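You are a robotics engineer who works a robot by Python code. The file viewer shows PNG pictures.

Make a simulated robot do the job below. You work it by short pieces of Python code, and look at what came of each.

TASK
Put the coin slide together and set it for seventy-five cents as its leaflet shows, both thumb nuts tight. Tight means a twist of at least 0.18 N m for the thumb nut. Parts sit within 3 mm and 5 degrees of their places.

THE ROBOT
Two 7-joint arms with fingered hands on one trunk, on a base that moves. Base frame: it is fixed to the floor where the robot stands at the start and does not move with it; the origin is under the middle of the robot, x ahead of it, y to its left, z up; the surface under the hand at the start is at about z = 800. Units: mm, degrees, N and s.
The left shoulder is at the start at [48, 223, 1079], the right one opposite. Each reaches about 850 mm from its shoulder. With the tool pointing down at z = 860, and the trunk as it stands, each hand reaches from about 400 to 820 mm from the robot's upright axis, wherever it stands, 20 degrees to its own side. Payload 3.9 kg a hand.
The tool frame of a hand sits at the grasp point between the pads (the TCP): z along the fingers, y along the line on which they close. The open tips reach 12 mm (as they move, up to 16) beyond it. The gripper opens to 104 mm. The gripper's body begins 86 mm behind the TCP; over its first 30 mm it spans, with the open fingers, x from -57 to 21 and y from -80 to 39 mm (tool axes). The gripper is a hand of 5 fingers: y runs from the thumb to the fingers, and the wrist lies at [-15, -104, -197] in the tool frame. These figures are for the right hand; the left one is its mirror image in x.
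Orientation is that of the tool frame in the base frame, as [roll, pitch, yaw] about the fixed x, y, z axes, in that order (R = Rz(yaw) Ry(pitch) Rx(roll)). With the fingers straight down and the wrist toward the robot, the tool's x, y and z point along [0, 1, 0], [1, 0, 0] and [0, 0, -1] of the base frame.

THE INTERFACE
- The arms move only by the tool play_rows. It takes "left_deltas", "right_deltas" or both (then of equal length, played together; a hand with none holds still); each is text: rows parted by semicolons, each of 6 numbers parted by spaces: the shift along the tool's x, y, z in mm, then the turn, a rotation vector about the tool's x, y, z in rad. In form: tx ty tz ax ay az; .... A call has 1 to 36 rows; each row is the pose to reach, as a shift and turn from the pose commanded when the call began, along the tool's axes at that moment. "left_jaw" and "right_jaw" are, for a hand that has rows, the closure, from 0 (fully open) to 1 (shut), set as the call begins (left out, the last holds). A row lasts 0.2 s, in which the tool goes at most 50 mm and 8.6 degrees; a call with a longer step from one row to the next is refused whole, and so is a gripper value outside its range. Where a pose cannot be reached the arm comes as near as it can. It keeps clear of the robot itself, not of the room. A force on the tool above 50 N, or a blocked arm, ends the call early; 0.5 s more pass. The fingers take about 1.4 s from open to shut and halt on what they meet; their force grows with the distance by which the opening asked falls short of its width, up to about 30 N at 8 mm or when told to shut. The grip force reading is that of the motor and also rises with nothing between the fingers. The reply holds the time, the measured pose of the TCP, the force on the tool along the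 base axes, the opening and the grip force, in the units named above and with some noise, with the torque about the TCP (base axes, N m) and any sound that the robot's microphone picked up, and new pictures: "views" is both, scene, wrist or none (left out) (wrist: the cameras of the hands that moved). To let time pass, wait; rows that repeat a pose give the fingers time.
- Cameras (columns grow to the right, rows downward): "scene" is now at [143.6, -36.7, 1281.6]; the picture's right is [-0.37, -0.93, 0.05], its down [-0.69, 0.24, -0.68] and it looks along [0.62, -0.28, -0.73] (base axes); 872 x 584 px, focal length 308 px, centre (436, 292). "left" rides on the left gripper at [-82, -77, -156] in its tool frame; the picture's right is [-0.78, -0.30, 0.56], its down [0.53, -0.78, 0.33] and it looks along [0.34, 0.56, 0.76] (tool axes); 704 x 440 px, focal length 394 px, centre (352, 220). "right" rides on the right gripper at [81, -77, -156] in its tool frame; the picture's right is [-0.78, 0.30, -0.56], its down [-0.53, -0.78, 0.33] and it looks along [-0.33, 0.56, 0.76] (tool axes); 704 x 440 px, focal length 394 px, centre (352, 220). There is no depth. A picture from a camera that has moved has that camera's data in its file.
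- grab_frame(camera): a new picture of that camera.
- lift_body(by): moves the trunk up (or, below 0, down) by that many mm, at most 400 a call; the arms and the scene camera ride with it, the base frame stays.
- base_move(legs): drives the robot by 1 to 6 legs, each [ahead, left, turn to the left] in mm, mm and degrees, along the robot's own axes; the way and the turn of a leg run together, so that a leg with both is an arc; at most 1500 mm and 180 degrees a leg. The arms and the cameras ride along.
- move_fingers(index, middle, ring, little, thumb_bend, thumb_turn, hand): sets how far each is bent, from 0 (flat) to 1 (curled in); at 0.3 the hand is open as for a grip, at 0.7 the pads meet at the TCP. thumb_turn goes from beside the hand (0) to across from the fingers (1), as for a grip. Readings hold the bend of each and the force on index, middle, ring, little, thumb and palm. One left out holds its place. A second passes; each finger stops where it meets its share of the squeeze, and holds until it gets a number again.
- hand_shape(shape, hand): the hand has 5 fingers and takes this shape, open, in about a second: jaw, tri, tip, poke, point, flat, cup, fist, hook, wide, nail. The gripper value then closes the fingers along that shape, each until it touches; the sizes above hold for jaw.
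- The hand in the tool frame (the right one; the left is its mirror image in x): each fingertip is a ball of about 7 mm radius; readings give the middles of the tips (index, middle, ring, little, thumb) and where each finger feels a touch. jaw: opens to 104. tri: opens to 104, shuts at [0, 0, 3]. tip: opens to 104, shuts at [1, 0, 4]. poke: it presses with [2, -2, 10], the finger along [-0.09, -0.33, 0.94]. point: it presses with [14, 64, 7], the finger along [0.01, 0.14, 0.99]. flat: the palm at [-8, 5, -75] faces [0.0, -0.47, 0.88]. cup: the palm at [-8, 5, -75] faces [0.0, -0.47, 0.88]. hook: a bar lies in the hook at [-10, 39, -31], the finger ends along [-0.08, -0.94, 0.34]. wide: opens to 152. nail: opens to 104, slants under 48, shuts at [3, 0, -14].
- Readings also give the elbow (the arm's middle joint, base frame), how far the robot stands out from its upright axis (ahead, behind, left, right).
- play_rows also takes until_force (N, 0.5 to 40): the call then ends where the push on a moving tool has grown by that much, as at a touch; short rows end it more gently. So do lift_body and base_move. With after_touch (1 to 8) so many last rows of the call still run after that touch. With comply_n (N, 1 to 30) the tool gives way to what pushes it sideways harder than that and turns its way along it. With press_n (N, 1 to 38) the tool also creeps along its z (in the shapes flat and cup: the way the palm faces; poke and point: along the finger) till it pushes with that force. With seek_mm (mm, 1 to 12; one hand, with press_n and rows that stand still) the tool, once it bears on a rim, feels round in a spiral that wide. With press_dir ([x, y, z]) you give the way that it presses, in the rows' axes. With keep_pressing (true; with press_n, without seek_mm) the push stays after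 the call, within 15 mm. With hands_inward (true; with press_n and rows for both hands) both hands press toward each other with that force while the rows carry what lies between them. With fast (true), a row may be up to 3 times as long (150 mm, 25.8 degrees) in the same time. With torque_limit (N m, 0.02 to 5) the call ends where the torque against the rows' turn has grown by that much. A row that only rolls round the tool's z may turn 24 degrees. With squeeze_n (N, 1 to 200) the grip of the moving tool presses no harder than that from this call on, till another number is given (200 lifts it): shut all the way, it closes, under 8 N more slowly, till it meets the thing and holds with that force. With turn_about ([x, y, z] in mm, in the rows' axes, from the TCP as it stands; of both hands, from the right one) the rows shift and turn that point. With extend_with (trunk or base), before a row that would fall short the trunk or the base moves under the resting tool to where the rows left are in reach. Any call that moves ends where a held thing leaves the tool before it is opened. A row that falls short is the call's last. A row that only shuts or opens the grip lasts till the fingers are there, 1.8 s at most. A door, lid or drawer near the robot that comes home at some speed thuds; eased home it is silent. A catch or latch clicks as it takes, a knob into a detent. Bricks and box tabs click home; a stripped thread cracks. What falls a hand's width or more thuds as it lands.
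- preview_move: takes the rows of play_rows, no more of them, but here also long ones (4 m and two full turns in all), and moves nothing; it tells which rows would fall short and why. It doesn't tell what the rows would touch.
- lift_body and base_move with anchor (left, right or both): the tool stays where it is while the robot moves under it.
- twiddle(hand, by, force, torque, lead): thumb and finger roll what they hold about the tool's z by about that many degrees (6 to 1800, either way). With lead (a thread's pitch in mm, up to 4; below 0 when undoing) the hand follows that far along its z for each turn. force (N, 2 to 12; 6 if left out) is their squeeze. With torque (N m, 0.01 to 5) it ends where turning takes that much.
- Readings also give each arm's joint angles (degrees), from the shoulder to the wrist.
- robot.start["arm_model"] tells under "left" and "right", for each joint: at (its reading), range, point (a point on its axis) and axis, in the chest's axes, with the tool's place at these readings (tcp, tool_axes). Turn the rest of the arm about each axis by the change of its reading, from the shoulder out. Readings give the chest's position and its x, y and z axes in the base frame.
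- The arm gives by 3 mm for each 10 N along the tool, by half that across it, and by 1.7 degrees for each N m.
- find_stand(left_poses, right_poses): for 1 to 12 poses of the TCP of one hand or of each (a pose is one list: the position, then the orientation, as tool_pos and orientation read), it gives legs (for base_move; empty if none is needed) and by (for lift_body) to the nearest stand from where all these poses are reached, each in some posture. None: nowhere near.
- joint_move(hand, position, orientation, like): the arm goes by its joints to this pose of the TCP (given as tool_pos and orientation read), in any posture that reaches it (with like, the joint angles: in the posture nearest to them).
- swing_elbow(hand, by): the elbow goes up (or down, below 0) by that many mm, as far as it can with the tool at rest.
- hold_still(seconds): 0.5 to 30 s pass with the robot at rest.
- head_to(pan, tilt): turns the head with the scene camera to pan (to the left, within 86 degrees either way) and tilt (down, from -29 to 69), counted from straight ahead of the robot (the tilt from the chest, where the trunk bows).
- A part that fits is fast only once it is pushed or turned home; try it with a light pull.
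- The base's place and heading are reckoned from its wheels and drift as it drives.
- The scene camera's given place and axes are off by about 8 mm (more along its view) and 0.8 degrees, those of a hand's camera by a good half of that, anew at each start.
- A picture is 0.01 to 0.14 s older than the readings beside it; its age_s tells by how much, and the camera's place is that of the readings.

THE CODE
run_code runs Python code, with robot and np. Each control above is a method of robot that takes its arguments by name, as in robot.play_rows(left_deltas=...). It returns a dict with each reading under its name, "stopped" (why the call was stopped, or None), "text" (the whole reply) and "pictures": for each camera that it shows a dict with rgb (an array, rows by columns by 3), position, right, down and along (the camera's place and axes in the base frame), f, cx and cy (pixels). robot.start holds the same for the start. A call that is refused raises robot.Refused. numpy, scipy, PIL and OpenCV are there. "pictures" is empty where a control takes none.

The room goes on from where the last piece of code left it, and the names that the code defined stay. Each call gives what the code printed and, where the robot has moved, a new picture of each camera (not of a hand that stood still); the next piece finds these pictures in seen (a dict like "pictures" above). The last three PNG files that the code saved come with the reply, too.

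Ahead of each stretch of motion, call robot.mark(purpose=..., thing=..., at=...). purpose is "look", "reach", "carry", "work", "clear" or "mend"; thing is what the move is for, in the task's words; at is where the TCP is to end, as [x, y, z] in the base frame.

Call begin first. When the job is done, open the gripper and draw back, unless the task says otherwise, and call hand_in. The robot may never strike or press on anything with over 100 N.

Request:
begin()

```text
The code runs in /workdir/runs/start0.
time_s: 0.0
left_tool_pos: [494.5, -1.7, 1073.4]
left_orientation: [-179.9, 0.0, 90.0]
left_wrist_force: [0.4, 0.5, 0.2]
left_ft_torque: [0.02, -0.05, -0.01]
left_gripper_width: 103.5
left_gripper_force: 0.0
left_shape: jaw
left_bend: [0.3, 0.3, 0.3, 0.3, 0.3, 0.97]
left_finger forces: [0.0, 0.1, 0.0, 0.0, 0.0, 0.0]
left_fingertips: [[-6.1, 58.0, 2.8], [10.8, 58.9, 3.7], [27.8, 60.3, 0.2], [42.7, 56.3, -19.6], [-0.1, -58.6, 2.2]]
left_joint angles: [104.9, 13.2, -62.6, 98.1, 62.2, -111.4, 72.5]
left_elbow: [366.2, 279.5, 1128.7]
right_tool_pos: [389.8, -310.5, 1087.4]
right_orientation: [-179.9, 0.1, 90.0]
right_wrist_force: [-1.2, -0.4, 0.1]
right_ft_torque: [-0.02, -0.03, -0.02]
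right_gripper_width: 103.7
right_gripper_force: 0.1
right_shape: jaw
right_bend: [0.3, 0.3, 0.3, 0.3, 0.3, 0.97]
right_finger forces: [0.0, 0.0, 0.0, 0.1, 0.0, 0.0]
right_fingertips: [[6.4, 57.2, 3.5], [-11.2, 58.9, 4.2], [-28.1, 59.5, 0.0], [-43.7, 57.1, -19.1], [0.1, -59.7, 1.8]]
right_joint angles: [85.8, 63.9, -26.5, 124.4, -97.1, 115.2, -132.4]
right_elbow: [197.7, -512.1, 1066.0]
trunk travel left (down, up): [-200.0, 191.0]
robot x, y, heading: [-0.7, 0.6, 0.2]
stands out: [570.0, 415.0, 346.0, 594.0]
chest position: [10.3, -1.3, 1084.7]
chest axes: [[0.9911, 0.0002, -0.1328], [0.0, 1.0, 0.0016], [0.1328, -0.0016, 0.9911]]
head pan, tilt: [-21.9, 40.0]
at 0 s; pictures: scene, right, left
```

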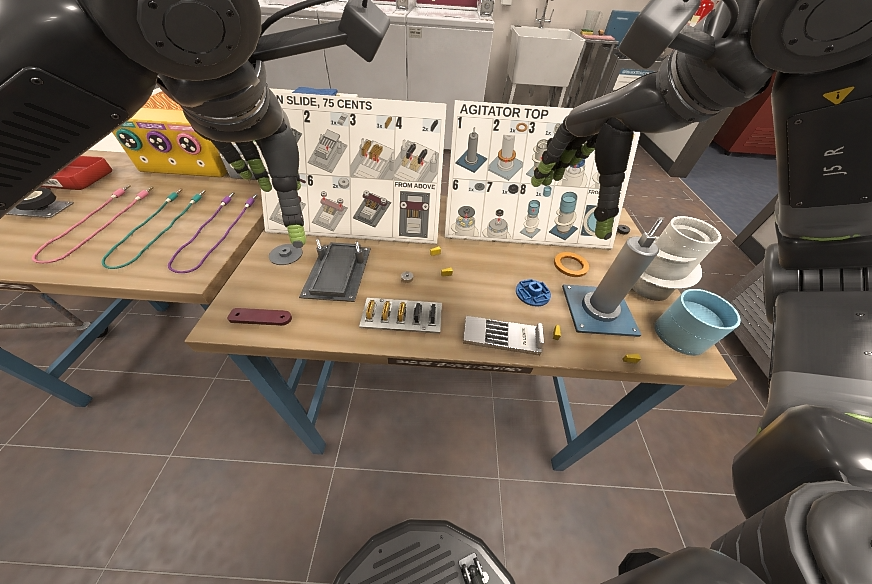

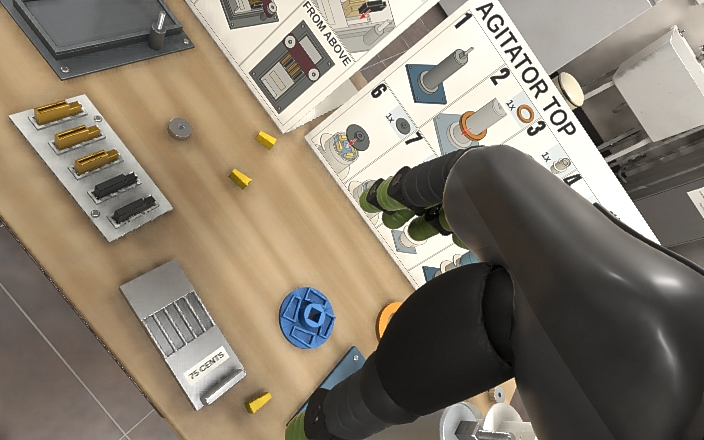

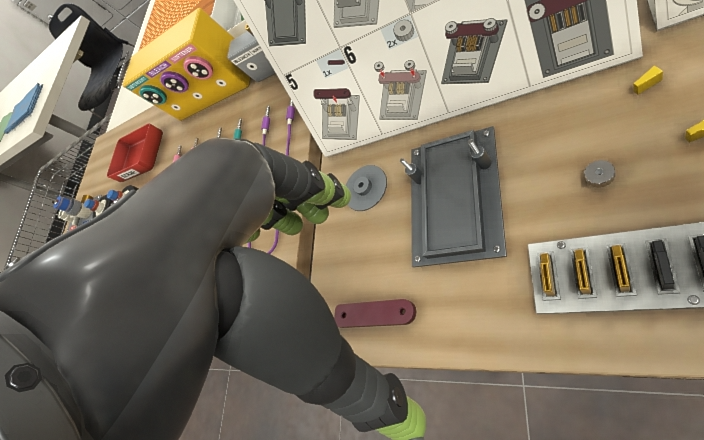

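```python
import numpy as np, cv2
from PIL import Image
print(robot.start.keys())
P=robot.start['pictures']
for k,v in P.items():
    print(k,{a:(b if a!='rgb' else b.shape) for a,b in v.items()})
def crop(p,x0,y0,x1,y1,s,name):
    im=Image.fromarray(np.asarray(p['rgb']).astype(np.uint8)).crop((x0,y0,x1,y1))
    im=im.resize((int((x1-x0)*s),int((y1-y0)*s)),Image.LANCZOS); im.save(name)
crop(P['scene'],255,85,455,250,6,'a.png')
crop(P['scene'],210,220,570,370,4,'b.png')
crop(P['left'],270,0,704,170,3,'c.png')
print(robot.start['arm_model'])
```

```text
dict_keys(['stopped', 'text', 'time_s', 'left_tool_pos', 'left_orientation', 'left_wrist_force', 'left_ft_torque', 'left_gripper_width', 'left_gripper_force', 'left_shape', 'left_bend', 'left_finger forces', 'left_fingertips', 'left_joint angles', 'left_elbow', 'right_tool_pos', 'right_orientation', 'right_wrist_force', 'right_ft_torque', 'right_gripper_width', 'right_gripper_force', 'right_shape', 'right_bend', 'right_finger forces', 'right_fingertips', 'right_joint angles', 'right_elbow', 'trunk travel left (down, up)', 'robot x, y, heading', 'stands out', 'chest position', 'chest axes', 'head pan, tilt', 'pictures', 'arm_model'])
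scene {'position': array([ 143.6,  -36.7, 1281.6]), 'right': array([-0.3698, -0.9278,  0.0481]), 'down': array([-0.6932,  0.2411, -0.6793]), 'along': array([ 0.6187, -0.2846, -0.7323]), 'f': 308.1, 'cx': 436.0, 'cy': 292.0, 'age_s': 0.036, 'rgb': (584, 872, 3)}
right {'position': array([ 314.3, -228.8, 1243.9]), 'right': array([ 0.2967, -0.7766,  0.5559]), 'down': array([-0.7777, -0.5342, -0.3312]), 'along': array([ 0.5542, -0.334 , -0.7625]), 'f': 393.5, 'cx': 352.0, 'cy': 220.0, 'age_s': 0.046, 'rgb': (440, 704, 3)}
left {'position': array([ 418.2,  -84.8, 1228.3]), 'right': array([-0.2946, -0.7758, -0.5579]), 'down': array([-0.7772,  0.5342, -0.3325]), 'along': array([ 0.556 ,  0.3356, -0.7603]), 'f': 393.5, 'cx': 352.0, 'cy': 220.0, 'age_s': 0.037, 'rgb': (440, 704, 3)}
{'left': {'at': [104.91, 13.19, -62.58, 98.09, 62.19, -111.39, 72.51], 'range': [[-66.0, 170.0], [-23.0, 147.0], [-147.0, 147.0], [2.0, 144.0], [-164.0, 164.0], [-115.0, 115.0], [-172.0, 172.0]], 'point': [[38.3, 155.2, 0.2], [38.3, 224.7, 0.1], [130.7, 247.2, 24.8], [347.9, 282.3, 92.5], [361.3, 198.6, 143.3], [349.5, 16.2, 237.5], [388.2, 16.1, 198.4]], 'axis': [[-0.0002, -1.0, 0.0016], [-0.2589, 0.0016, 0.9659], [-0.9405, -0.2284, -0.2517], [0.3312, -0.4498, -0.8295], [0.0569, 0.887, -0.4582], [-0.6786, -0.3023, -0.6695], [-0.7027, 0.0015, 0.7115]], 'slides': [False, False, False, False, False, False, False], 'tcp': [479.3, 0.8, 55.9], 'tool_axes': [[-0.0002, 1.0, -0.0024], [0.9911, 0.0005, 0.133], [0.133, -0.0024, -0.9911]]}, 'right': {'at': [85.82, 63.89, -26.53, 124.38, -97.08, 115.17, -132.37], 'range': [[-66.0, 170.0], [-23.0, 147.0], [-147.0, 147.0], [2.0, 144.0], [-164.0, 164.0], [-115.0, 115.0], [-172.0, 172.0]], 'point': [[38.2, -151.8, 0.7], [38.2, -221.4, 0.8], [81.3, -309.6, -2.1], [191.2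, -511.6, 8.2], [216.8, -459.3, 88.1], [244.6, -321.5, 238.1], [283.3, -321.6, 199.0]], 'axis': [[-0.0002, -1.0, 0.0016], [-0.0713, -0.0015, -0.9975], [0.4388, -0.8981, -0.03], [-0.7695, -0.3928, 0.5035], [0.1351, 0.6705, 0.7295], [-0.5246, 0.673, -0.5214], [0.7033, -0.0025, -0.7109]], 'slides': [False, False, False, False, False, False, False], 'tcp': [374.5, -307.0, 56.6], 'tool_axes': [[0.0009, 1.0, -0.0027], [0.991, -0.0005, 0.1339], [0.1339, -0.0028, -0.991]]}}
at 0 s; pictures: a.png, b.png, c.png
```

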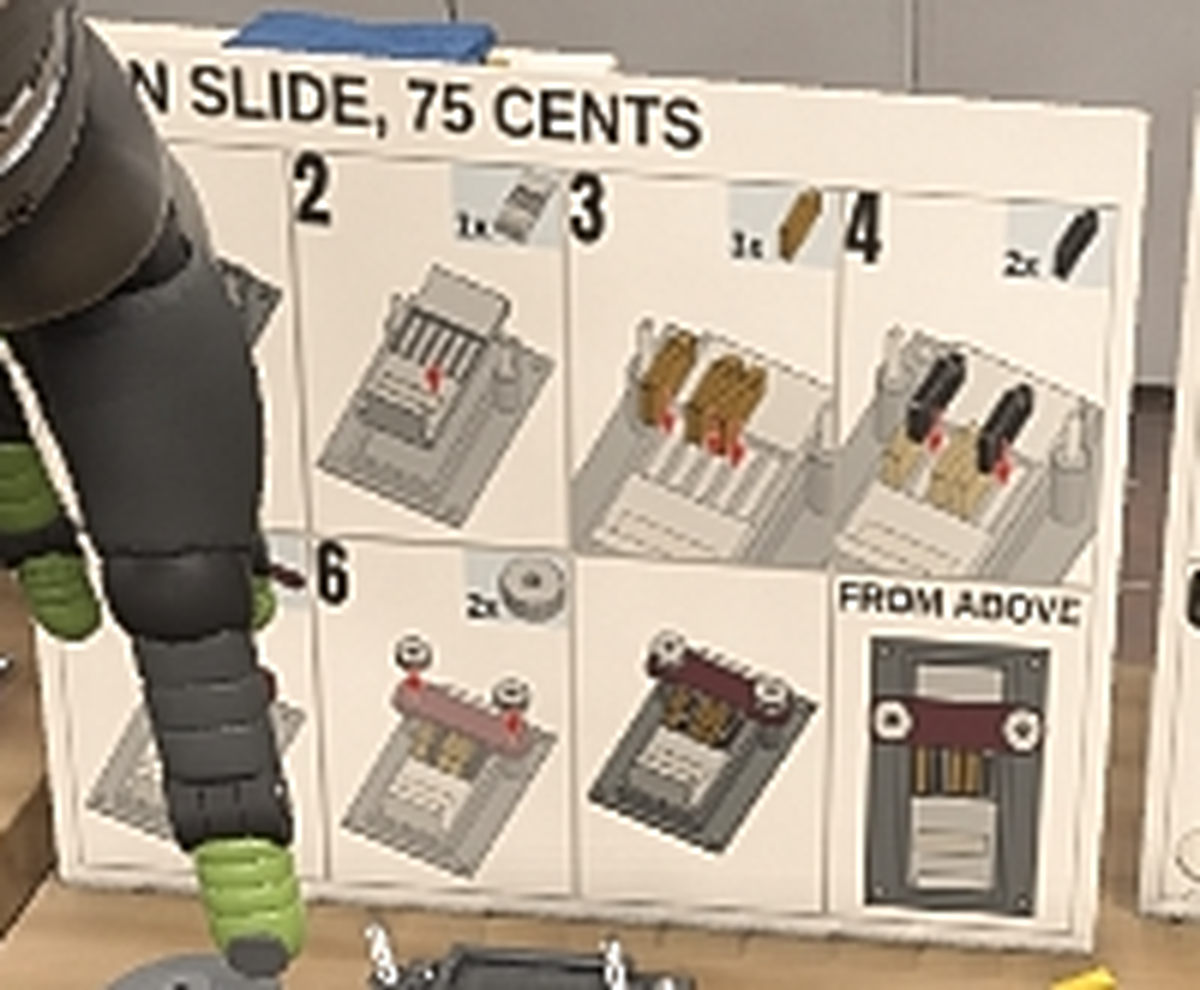

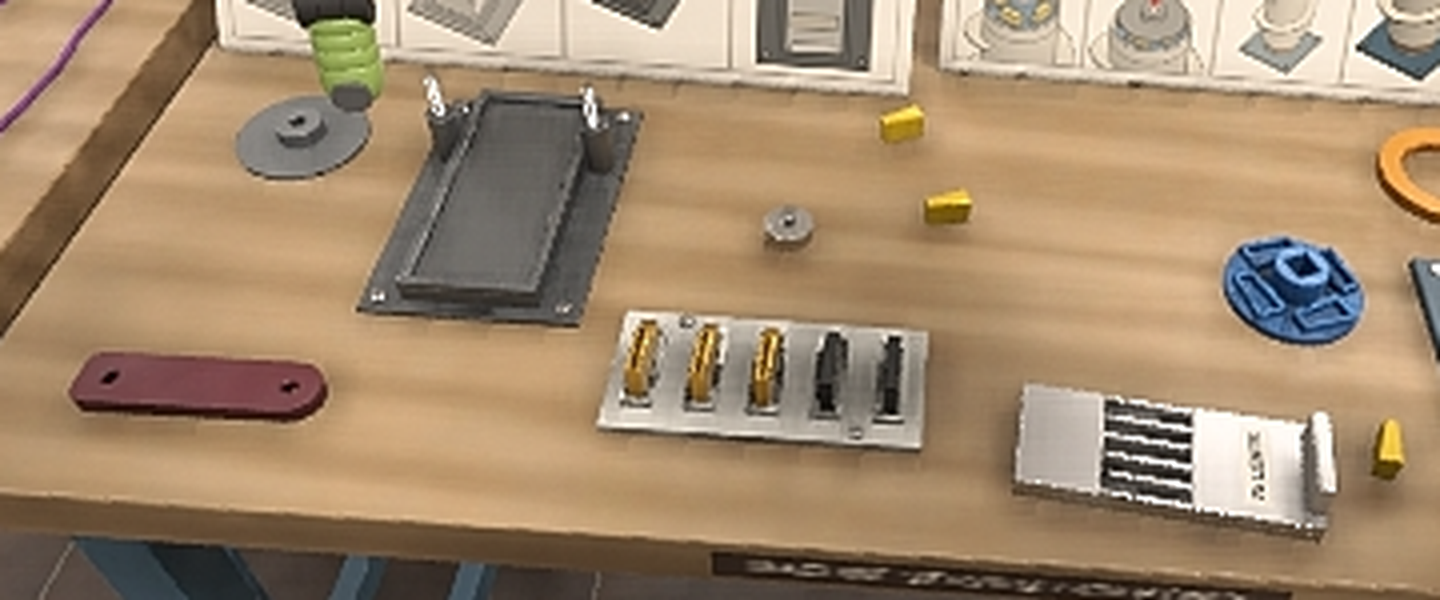

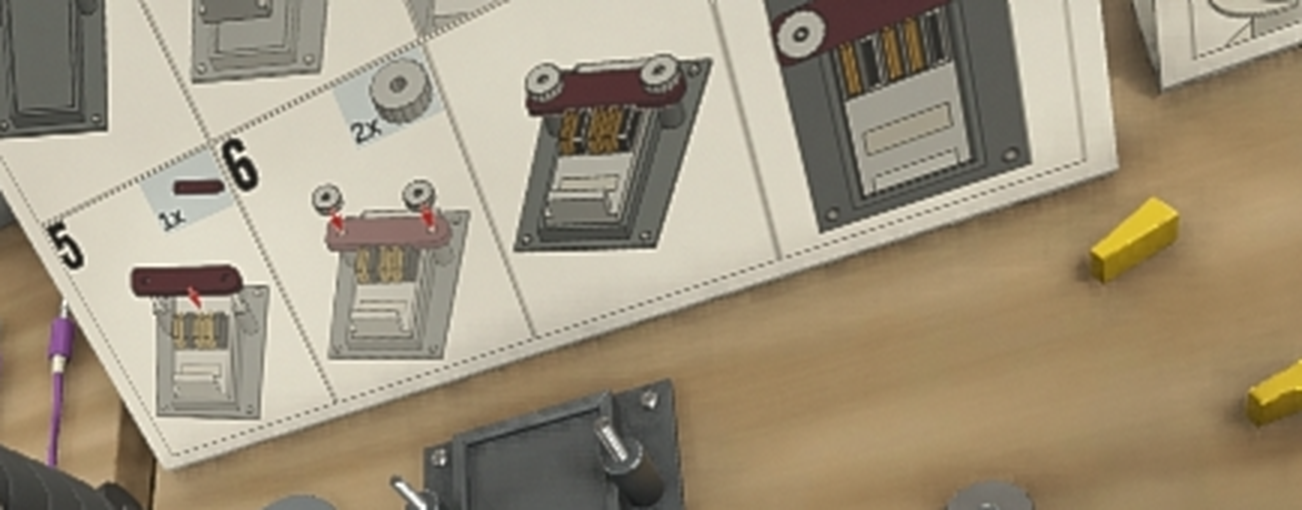

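```python
crop(P['scene'],540,190,760,390,5,'a.png')
crop(P['right'],400,340,600,440,6,'b.png')
crop(P['right'],0,0,360,440,3,'c.png')
```

```text
at 0 s; pictures: a.png, b.png, c.png
```

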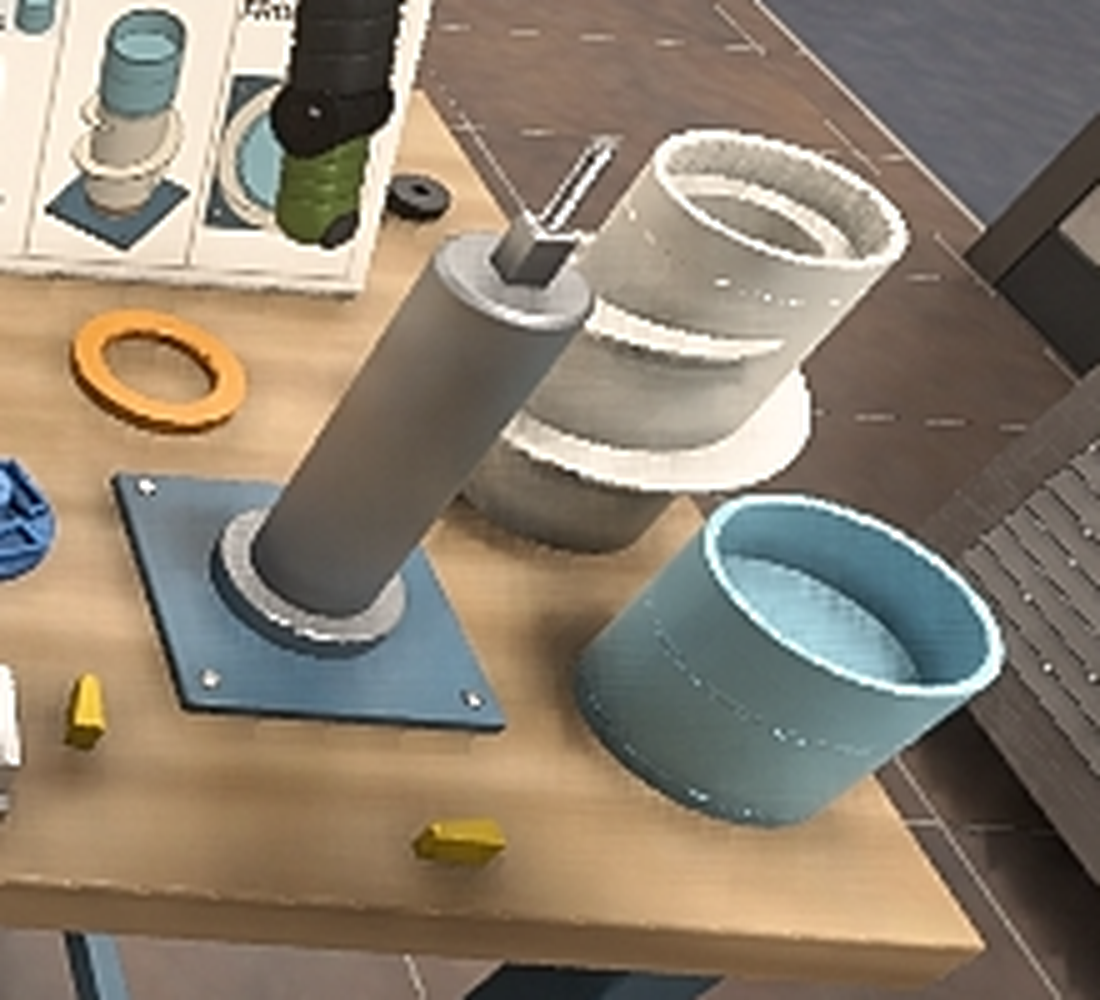

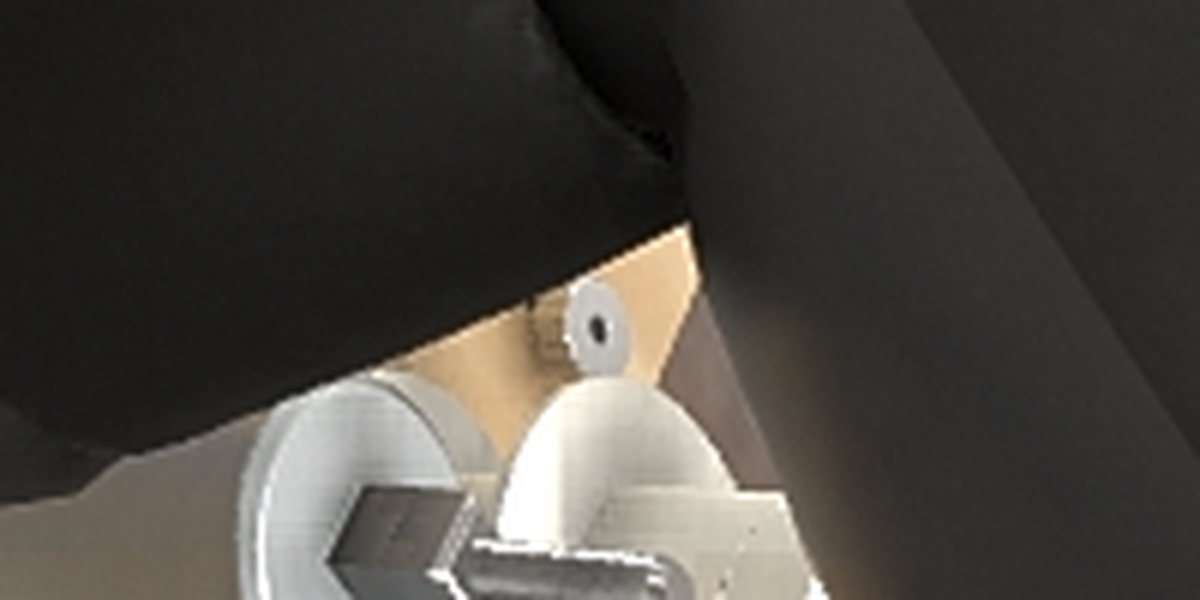

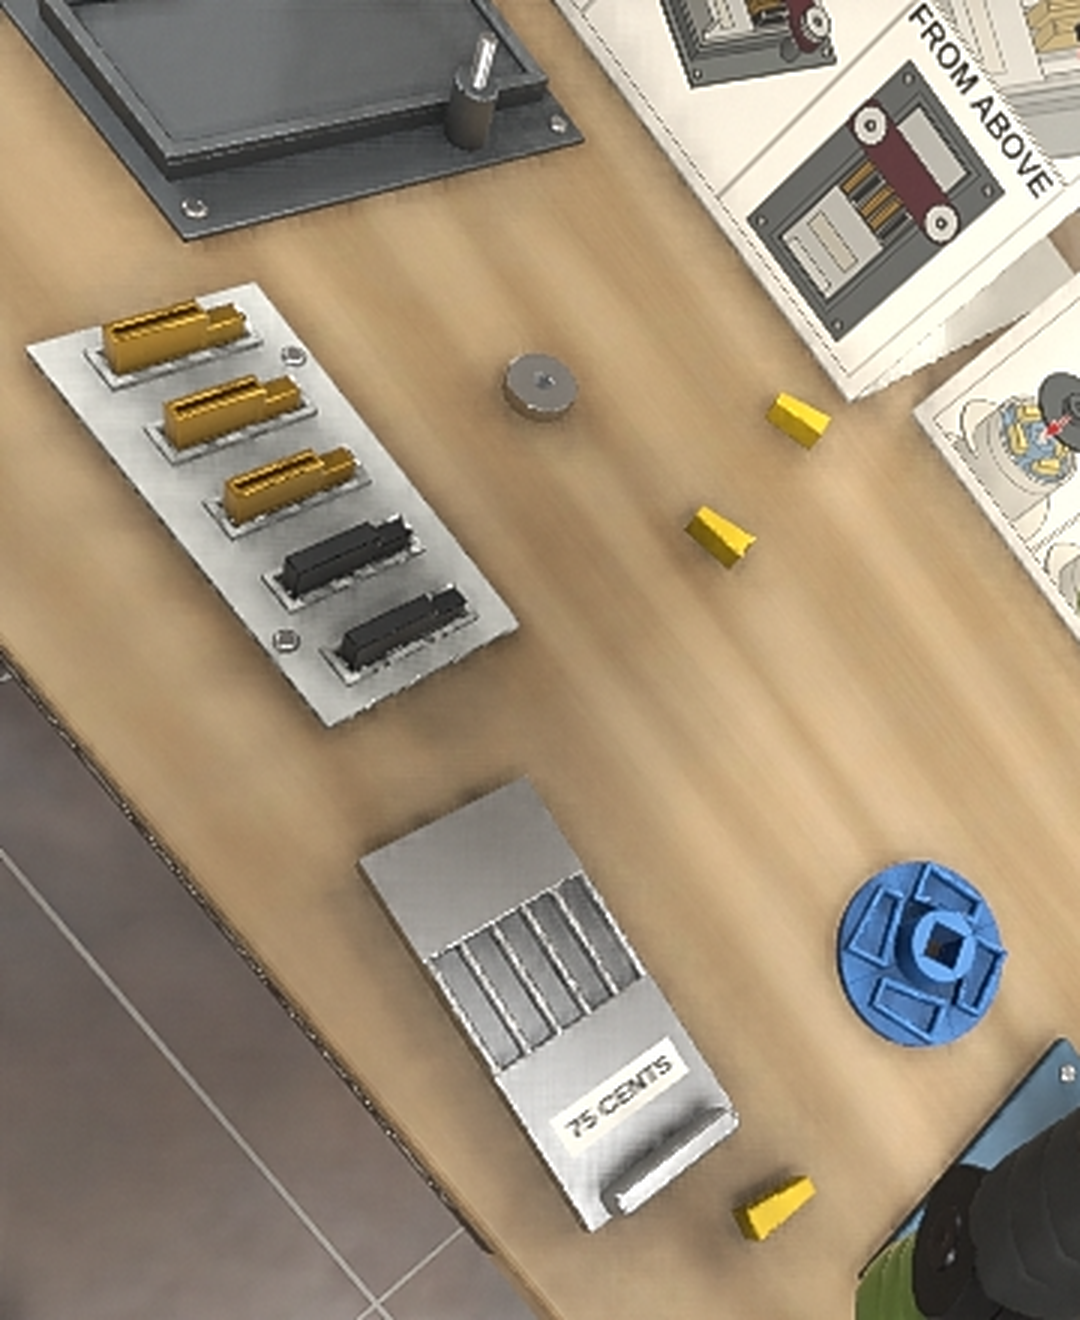

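```python
def ray(p,u,v):
    d=np.array(p['along'])+np.array(p['right'])*(u-p['cx'])/p['f']+np.array(p['down'])*(v-p['cy'])/p['f']
    return np.array(p['position'],float),d/np.linalg.norm(d)
def onz(p,u,v,z):
    o,d=ray(p,u,v); return o+d*(z-o[2])/d[2]
def proj(p,X):
    X=np.asarray(X,float)-np.array(p['position'])
    a=X@np.array(p['along'])
    return np.stack([p['cx']+p['f']*(X@np.array(p['right']))/a,p['cy']+p['f']*(X@np.array(p['down']))/a],-1)
def tri(obs):
    A=np.zeros((3,3));b=np.zeros(3)
    for p,u,v in obs:
        o,d=ray(p,u,v);M=np.eye(3)-np.outer(d,d);A+=M;b+=M@o
    X=np.linalg.solve(A,b)
    return X,[np.round(proj(p,X)-[u,v],1) for p,u,v in obs]
np.set_printoptions(precision=1,suppress=True)
S,R,L=P['scene'],P['right'],P['left']
print('nut1',tri([(S,407.3,275.5),(R,181.5,127),(L,600,171.5)]))
print('nut1 RL',tri([(R,181.5,127),(L,600,171.5)]))
print('nut2',onz(R,499.5,395,810), proj(S,onz(R,499.5,395,810)))
print('dark',onz(S,624,228,810))
for n,(u,v) in dict(h_nl=(300,297),h_nr=(355,301),h_fr=(370.5,248),br_l=(237,314),br_r=(282,316.5),sl1=(466,316),sl2=(463,343),sl3=(541,354),tab_nl=(186,342),tab_nr=(736,379),tab_fr=(623,208),leaf_l=(264,232),leaf_r=(437,243),leaf2_r=(612,249),post=(603,310),auger=(655,288),cup=(685,335)).items():
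    print(n,onz(S,u,v,800))
crop(L,380,110,704,330,4,'a.png')
crop(L,320,270,450,350,8,'b.png')
```

```text
nut1 (array([ 592. , -170.5,  825.7]), [array([-1.5,  0.7]), array([ 0.9, -1.2]), array([ 4.4, -0.9])])
nut1 RL (array([ 597.9, -169.2,  814.2]), [array([ 0.4, -0.2]), array([0. , 0.5])])
nut2 [ 512.  -762.5  810. ] [639.3 248.5]
dark [ 594.4 -792.8  810. ]
h_nl [629.1  44.5 800. ]
h_nr [581.7 -57.9 800. ]
h_fr [ 737.7 -127.6  800. ]
br_l [622.9 160.2 800. ]
br_r [588.4  81.2 800. ]
sl1 [ 469.8 -256.5  800. ]
sl2 [ 413.8 -223.5  800. ]
sl3 [ 343.1 -348.7  800. ]
tab_nl [584.1 240.5 800. ]
tab_nr [ 178.1 -651.5  800. ]
tab_fr [ 686.  -886.1  800. ]
leaf_l [881.2 106.5 800. ]
leaf_r [ 705.2 -288.2  800. ]
leaf2_r [ 541.7 -706.4  800. ]
post [ 387.5 -536.1  800. ]
auger [ 398.5 -698.5  800. ]
cup [ 279.9 -648.2  800. ]
at 0 s; pictures: a.png, b.png
```

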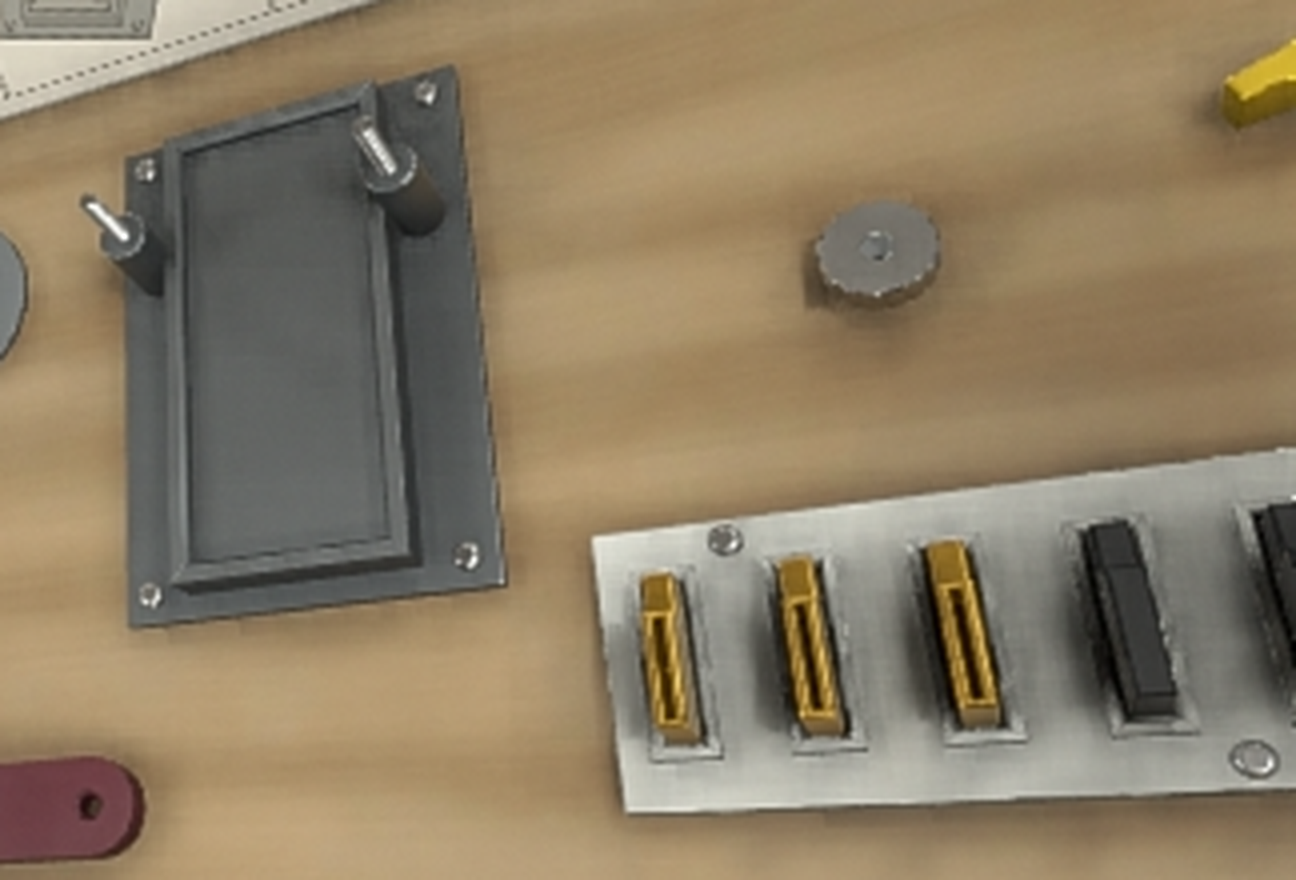

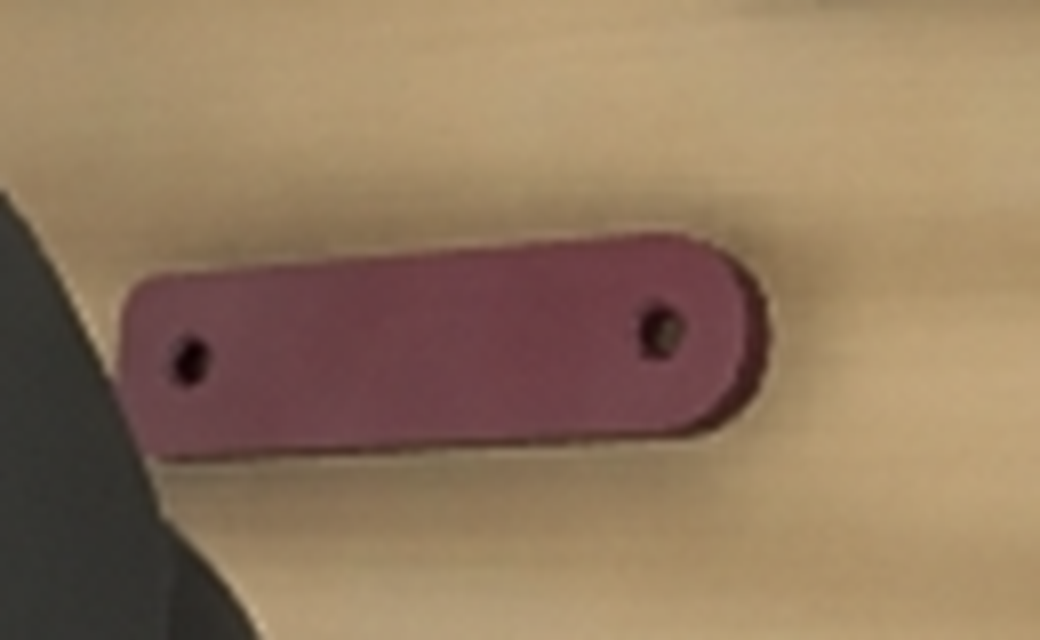

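```python
def grab(cam,n=6):
    ps=[robot.grab_frame(camera=cam) for i in range(n)]
    ps=[ (r['pictures'][cam] if 'pictures' in r else r) for r in ps]
    p=dict(ps[-1]); p['rgb']=np.mean([q['rgb'].astype(float) for q in ps],0)
    for k in ['position','right','down','along']:
        p[k]=np.mean([q[k] for q in ps],0)
    return p
r=robot.grab_frame(camera='left'); print(r.keys()); print(r.get('text'))
S0=grab('scene');R0=grab('right');L0=grab('left')
for p in (S0,R0,L0): print(p['position'],p['along']*100)
crop(R0,210,0,360,125,8,'a.png')
crop(L0,430,0,640,100,6,'b.png')
crop(S0,345,110,445,245,8,'c.png')
```

```text
dict_keys(['stopped', 'text', 'taken', 'pictures'])
taken
[ 143.6  -36.7 1281.6] [ 61.9 -28.5 -73.2]
[ 314.3 -228.8 1243.9] [ 55.4 -33.4 -76.2]
[ 418.2  -84.8 1228.3] [ 55.6  33.6 -76. ]
at 0 s; pictures: a.png, b.png, c.png
```

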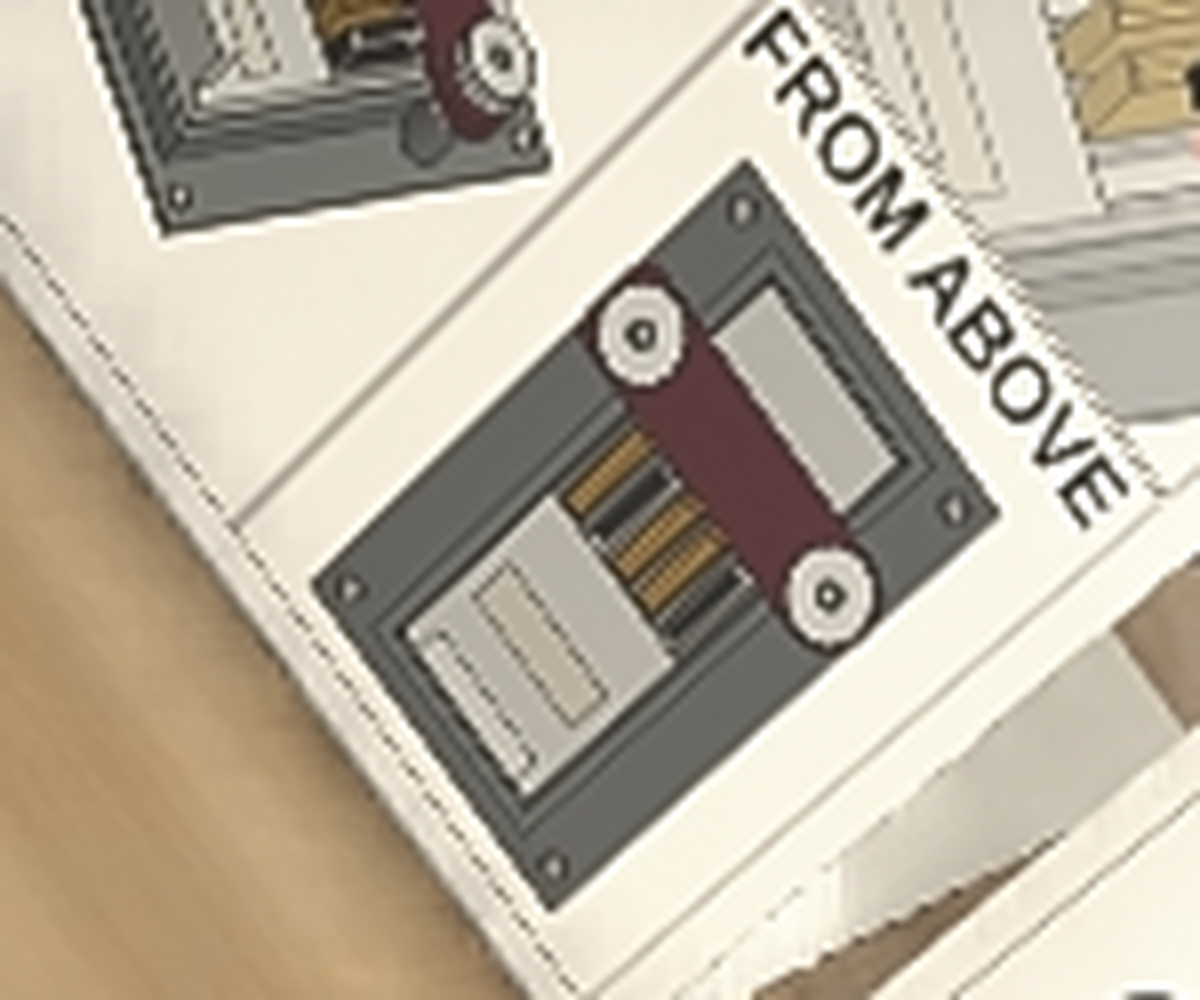

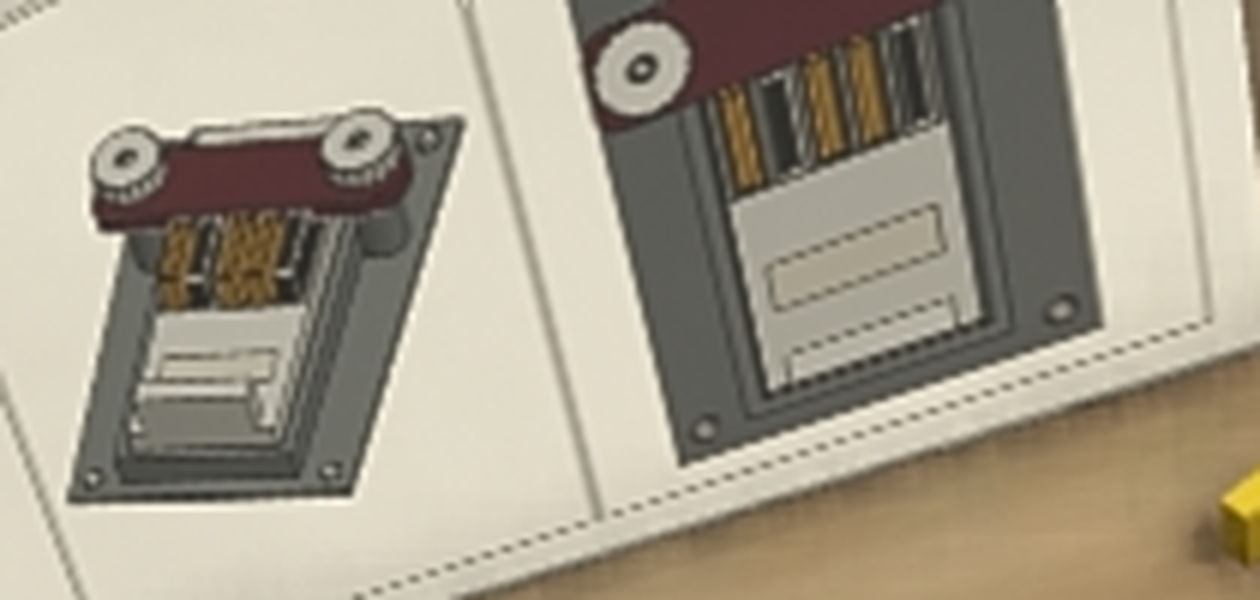

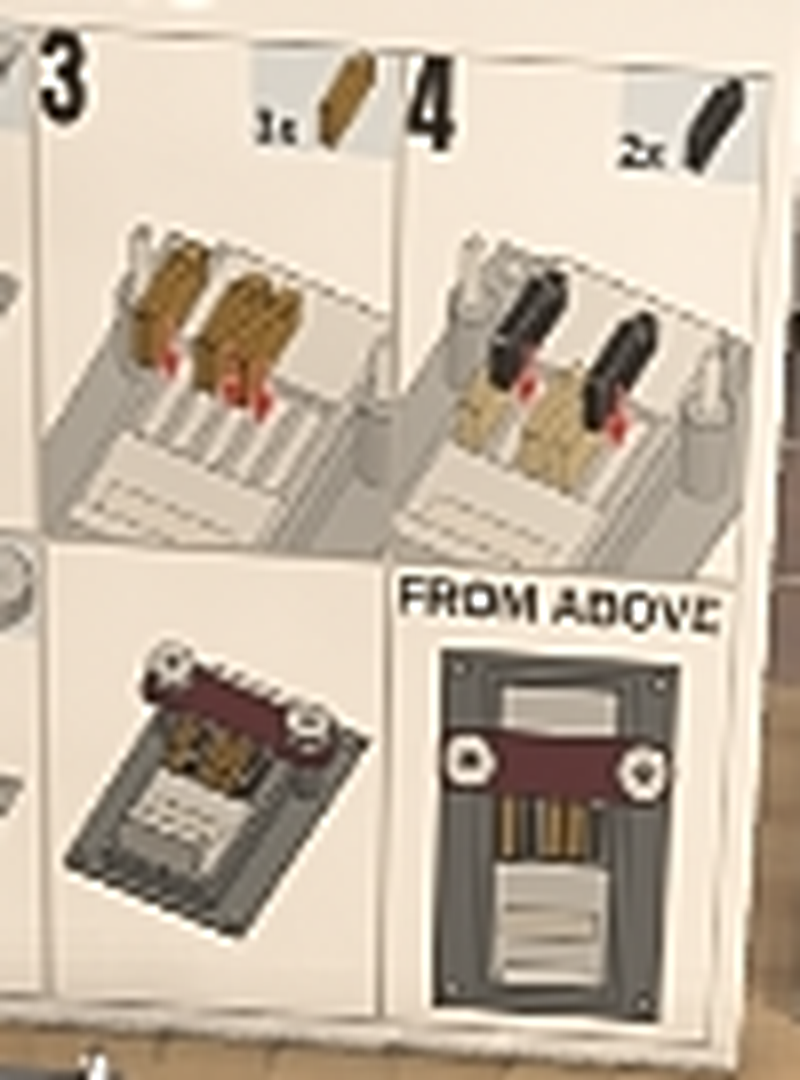

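```python
from PIL import ImageDraw
def zoom(p,x0,y0,x1,y1,s,name,pts=None,lines=None,gain=1.0,gamma=1.0,step=10):
    a=np.clip(np.asarray(p['rgb'],float)*gain,0,255); a=255*(a/255)**gamma
    M=np.array([[s,0,-x0*s+(s-1)/2],[0,s,-y0*s+(s-1)/2]],float)
    b=cv2.warpAffine(a.astype(np.float32),M,(int((x1-x0)*s),int((y1-y0)*s)),flags=cv2.INTER_CUBIC)
    im=Image.fromarray(np.clip(b,0,255).astype(np.uint8)); d=ImageDraw.Draw(im)
    for x in range(int(np.ceil(x0/step))*step,x1,step):
        d.line([((x-x0)*s,0),((x-x0)*s,6)],fill=(255,0,0)); d.text(((x-x0)*s+2,6),str(x),fill=(255,0,0))
    for y in range(int(np.ceil(y0/step))*step,y1,step):
        d.line([(0,(y-y0)*s),(6,(y-y0)*s)],fill=(255,0,0)); d.text((8,(y-y0)*s-4),str(y),fill=(255,0,0))
    if pts is not None:
        for u,v in np.reshape(pts,(-1,2)):
            u=(u-x0)*s;v=(v-y0)*s; d.line([(u-5,v),(u+5,v)],fill=(0,255,0)); d.line([(u,v-5),(u,v+5)],fill=(0,255,0))
    if lines is not None:
        for ln in lines:
            d.line([((u-x0)*s,(v-y0)*s) for u,v in ln],fill=(0,255,255))
    im.save(name)
zoom(L0,390,115,530,275,7,'a.png',gamma=0.7)
zoom(R0,0,0,200,120,7,'b.png',gamma=0.7)
zoom(S0,290,230,450,340,8,'c.png',gamma=0.8)
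```

```text
at 0 s; pictures: a.png, b.png, c.png
```

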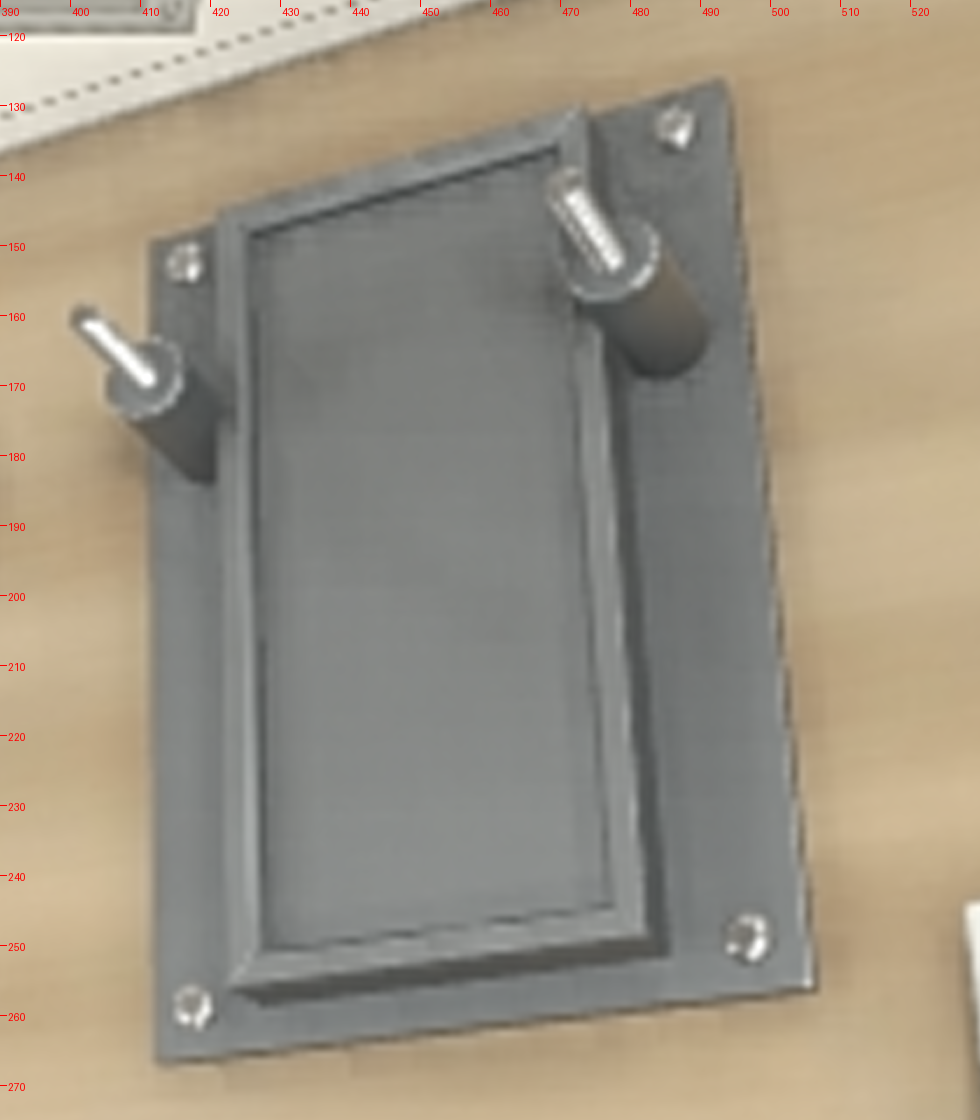

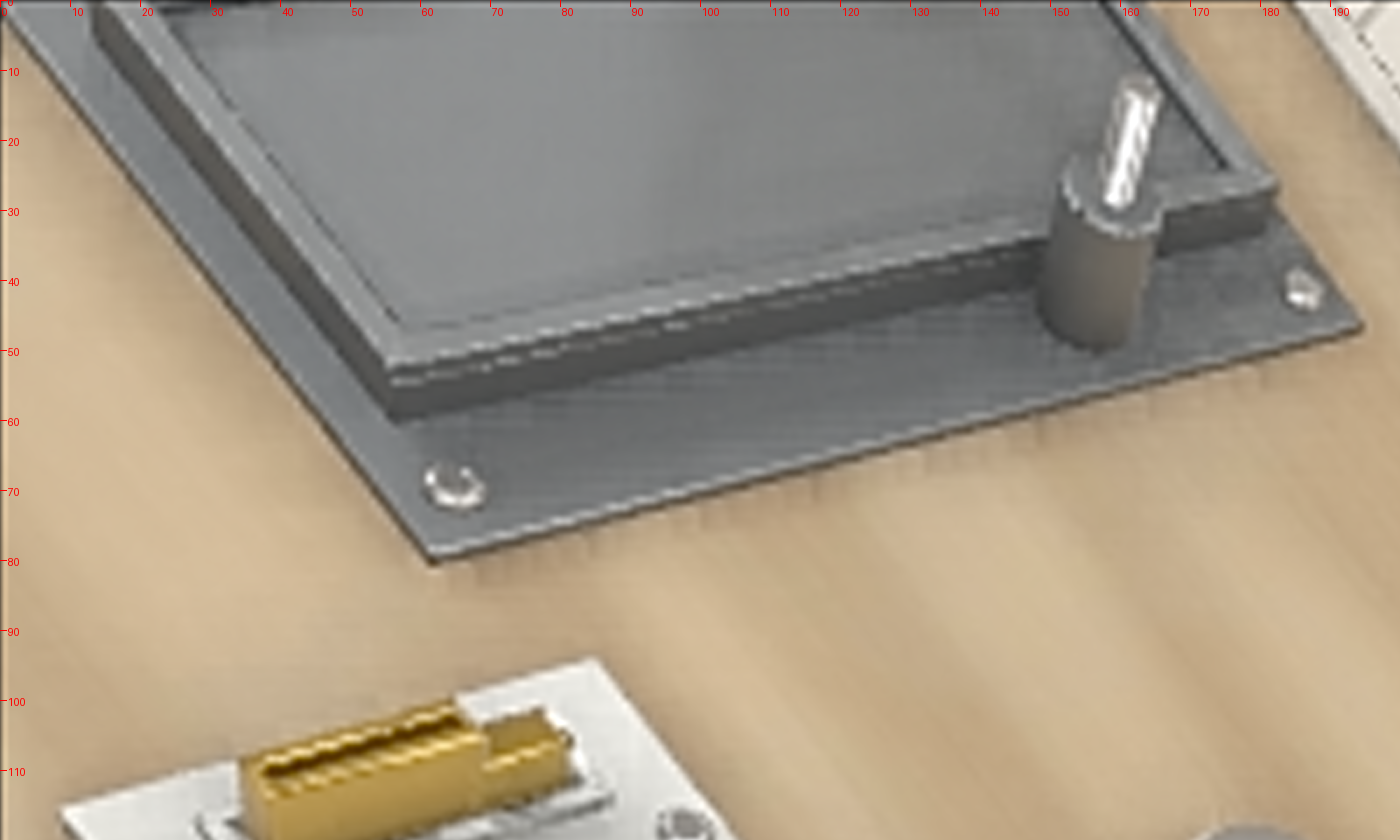

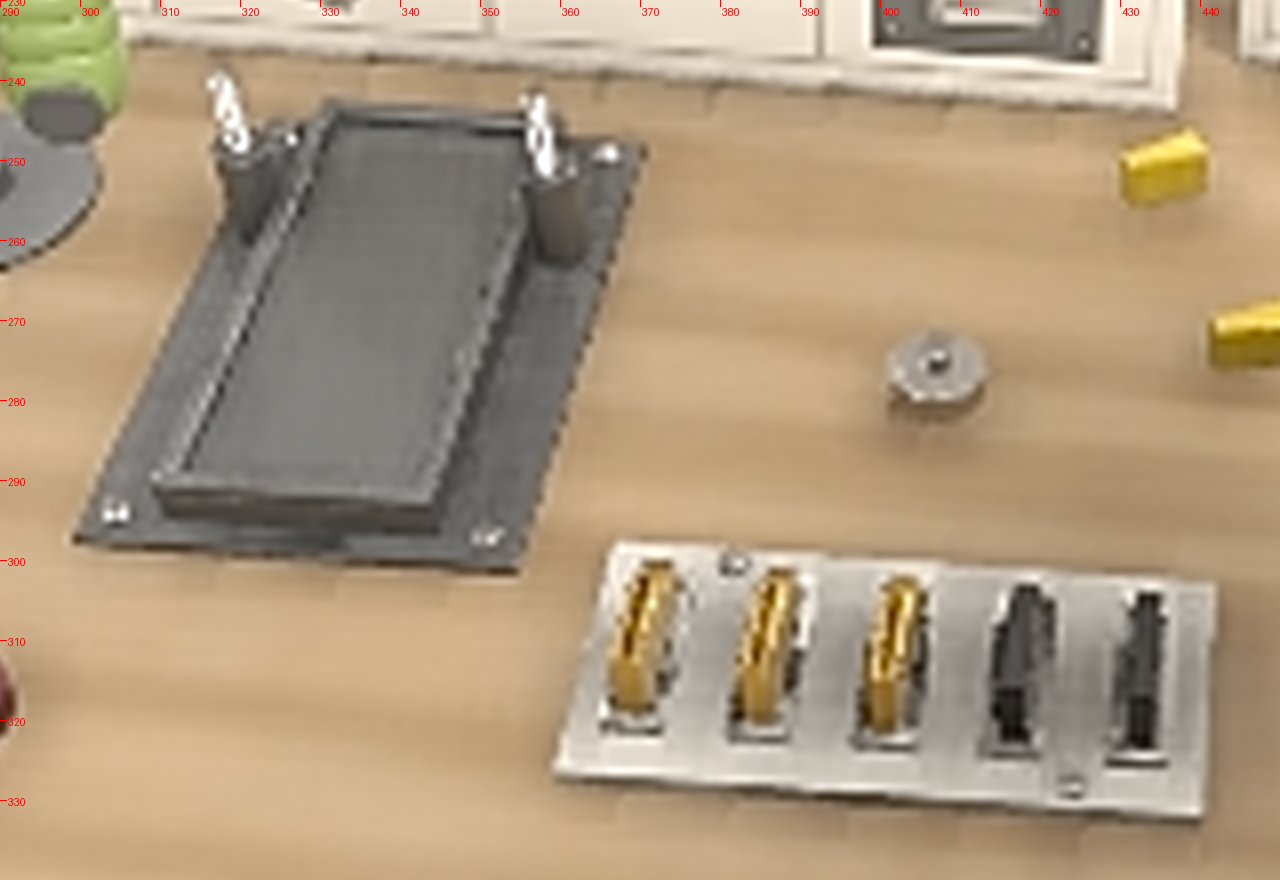

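```python
zoom(L0,520,215,704,325,7,'a.png',gamma=0.8)
zoom(R0,0,85,190,250,7,'b.png',gamma=0.8)
zoom(R0,110,250,280,420,7,'c.png',gamma=1.0)
```

```text
at 0 s; pictures: a.png, b.png, c.png
```

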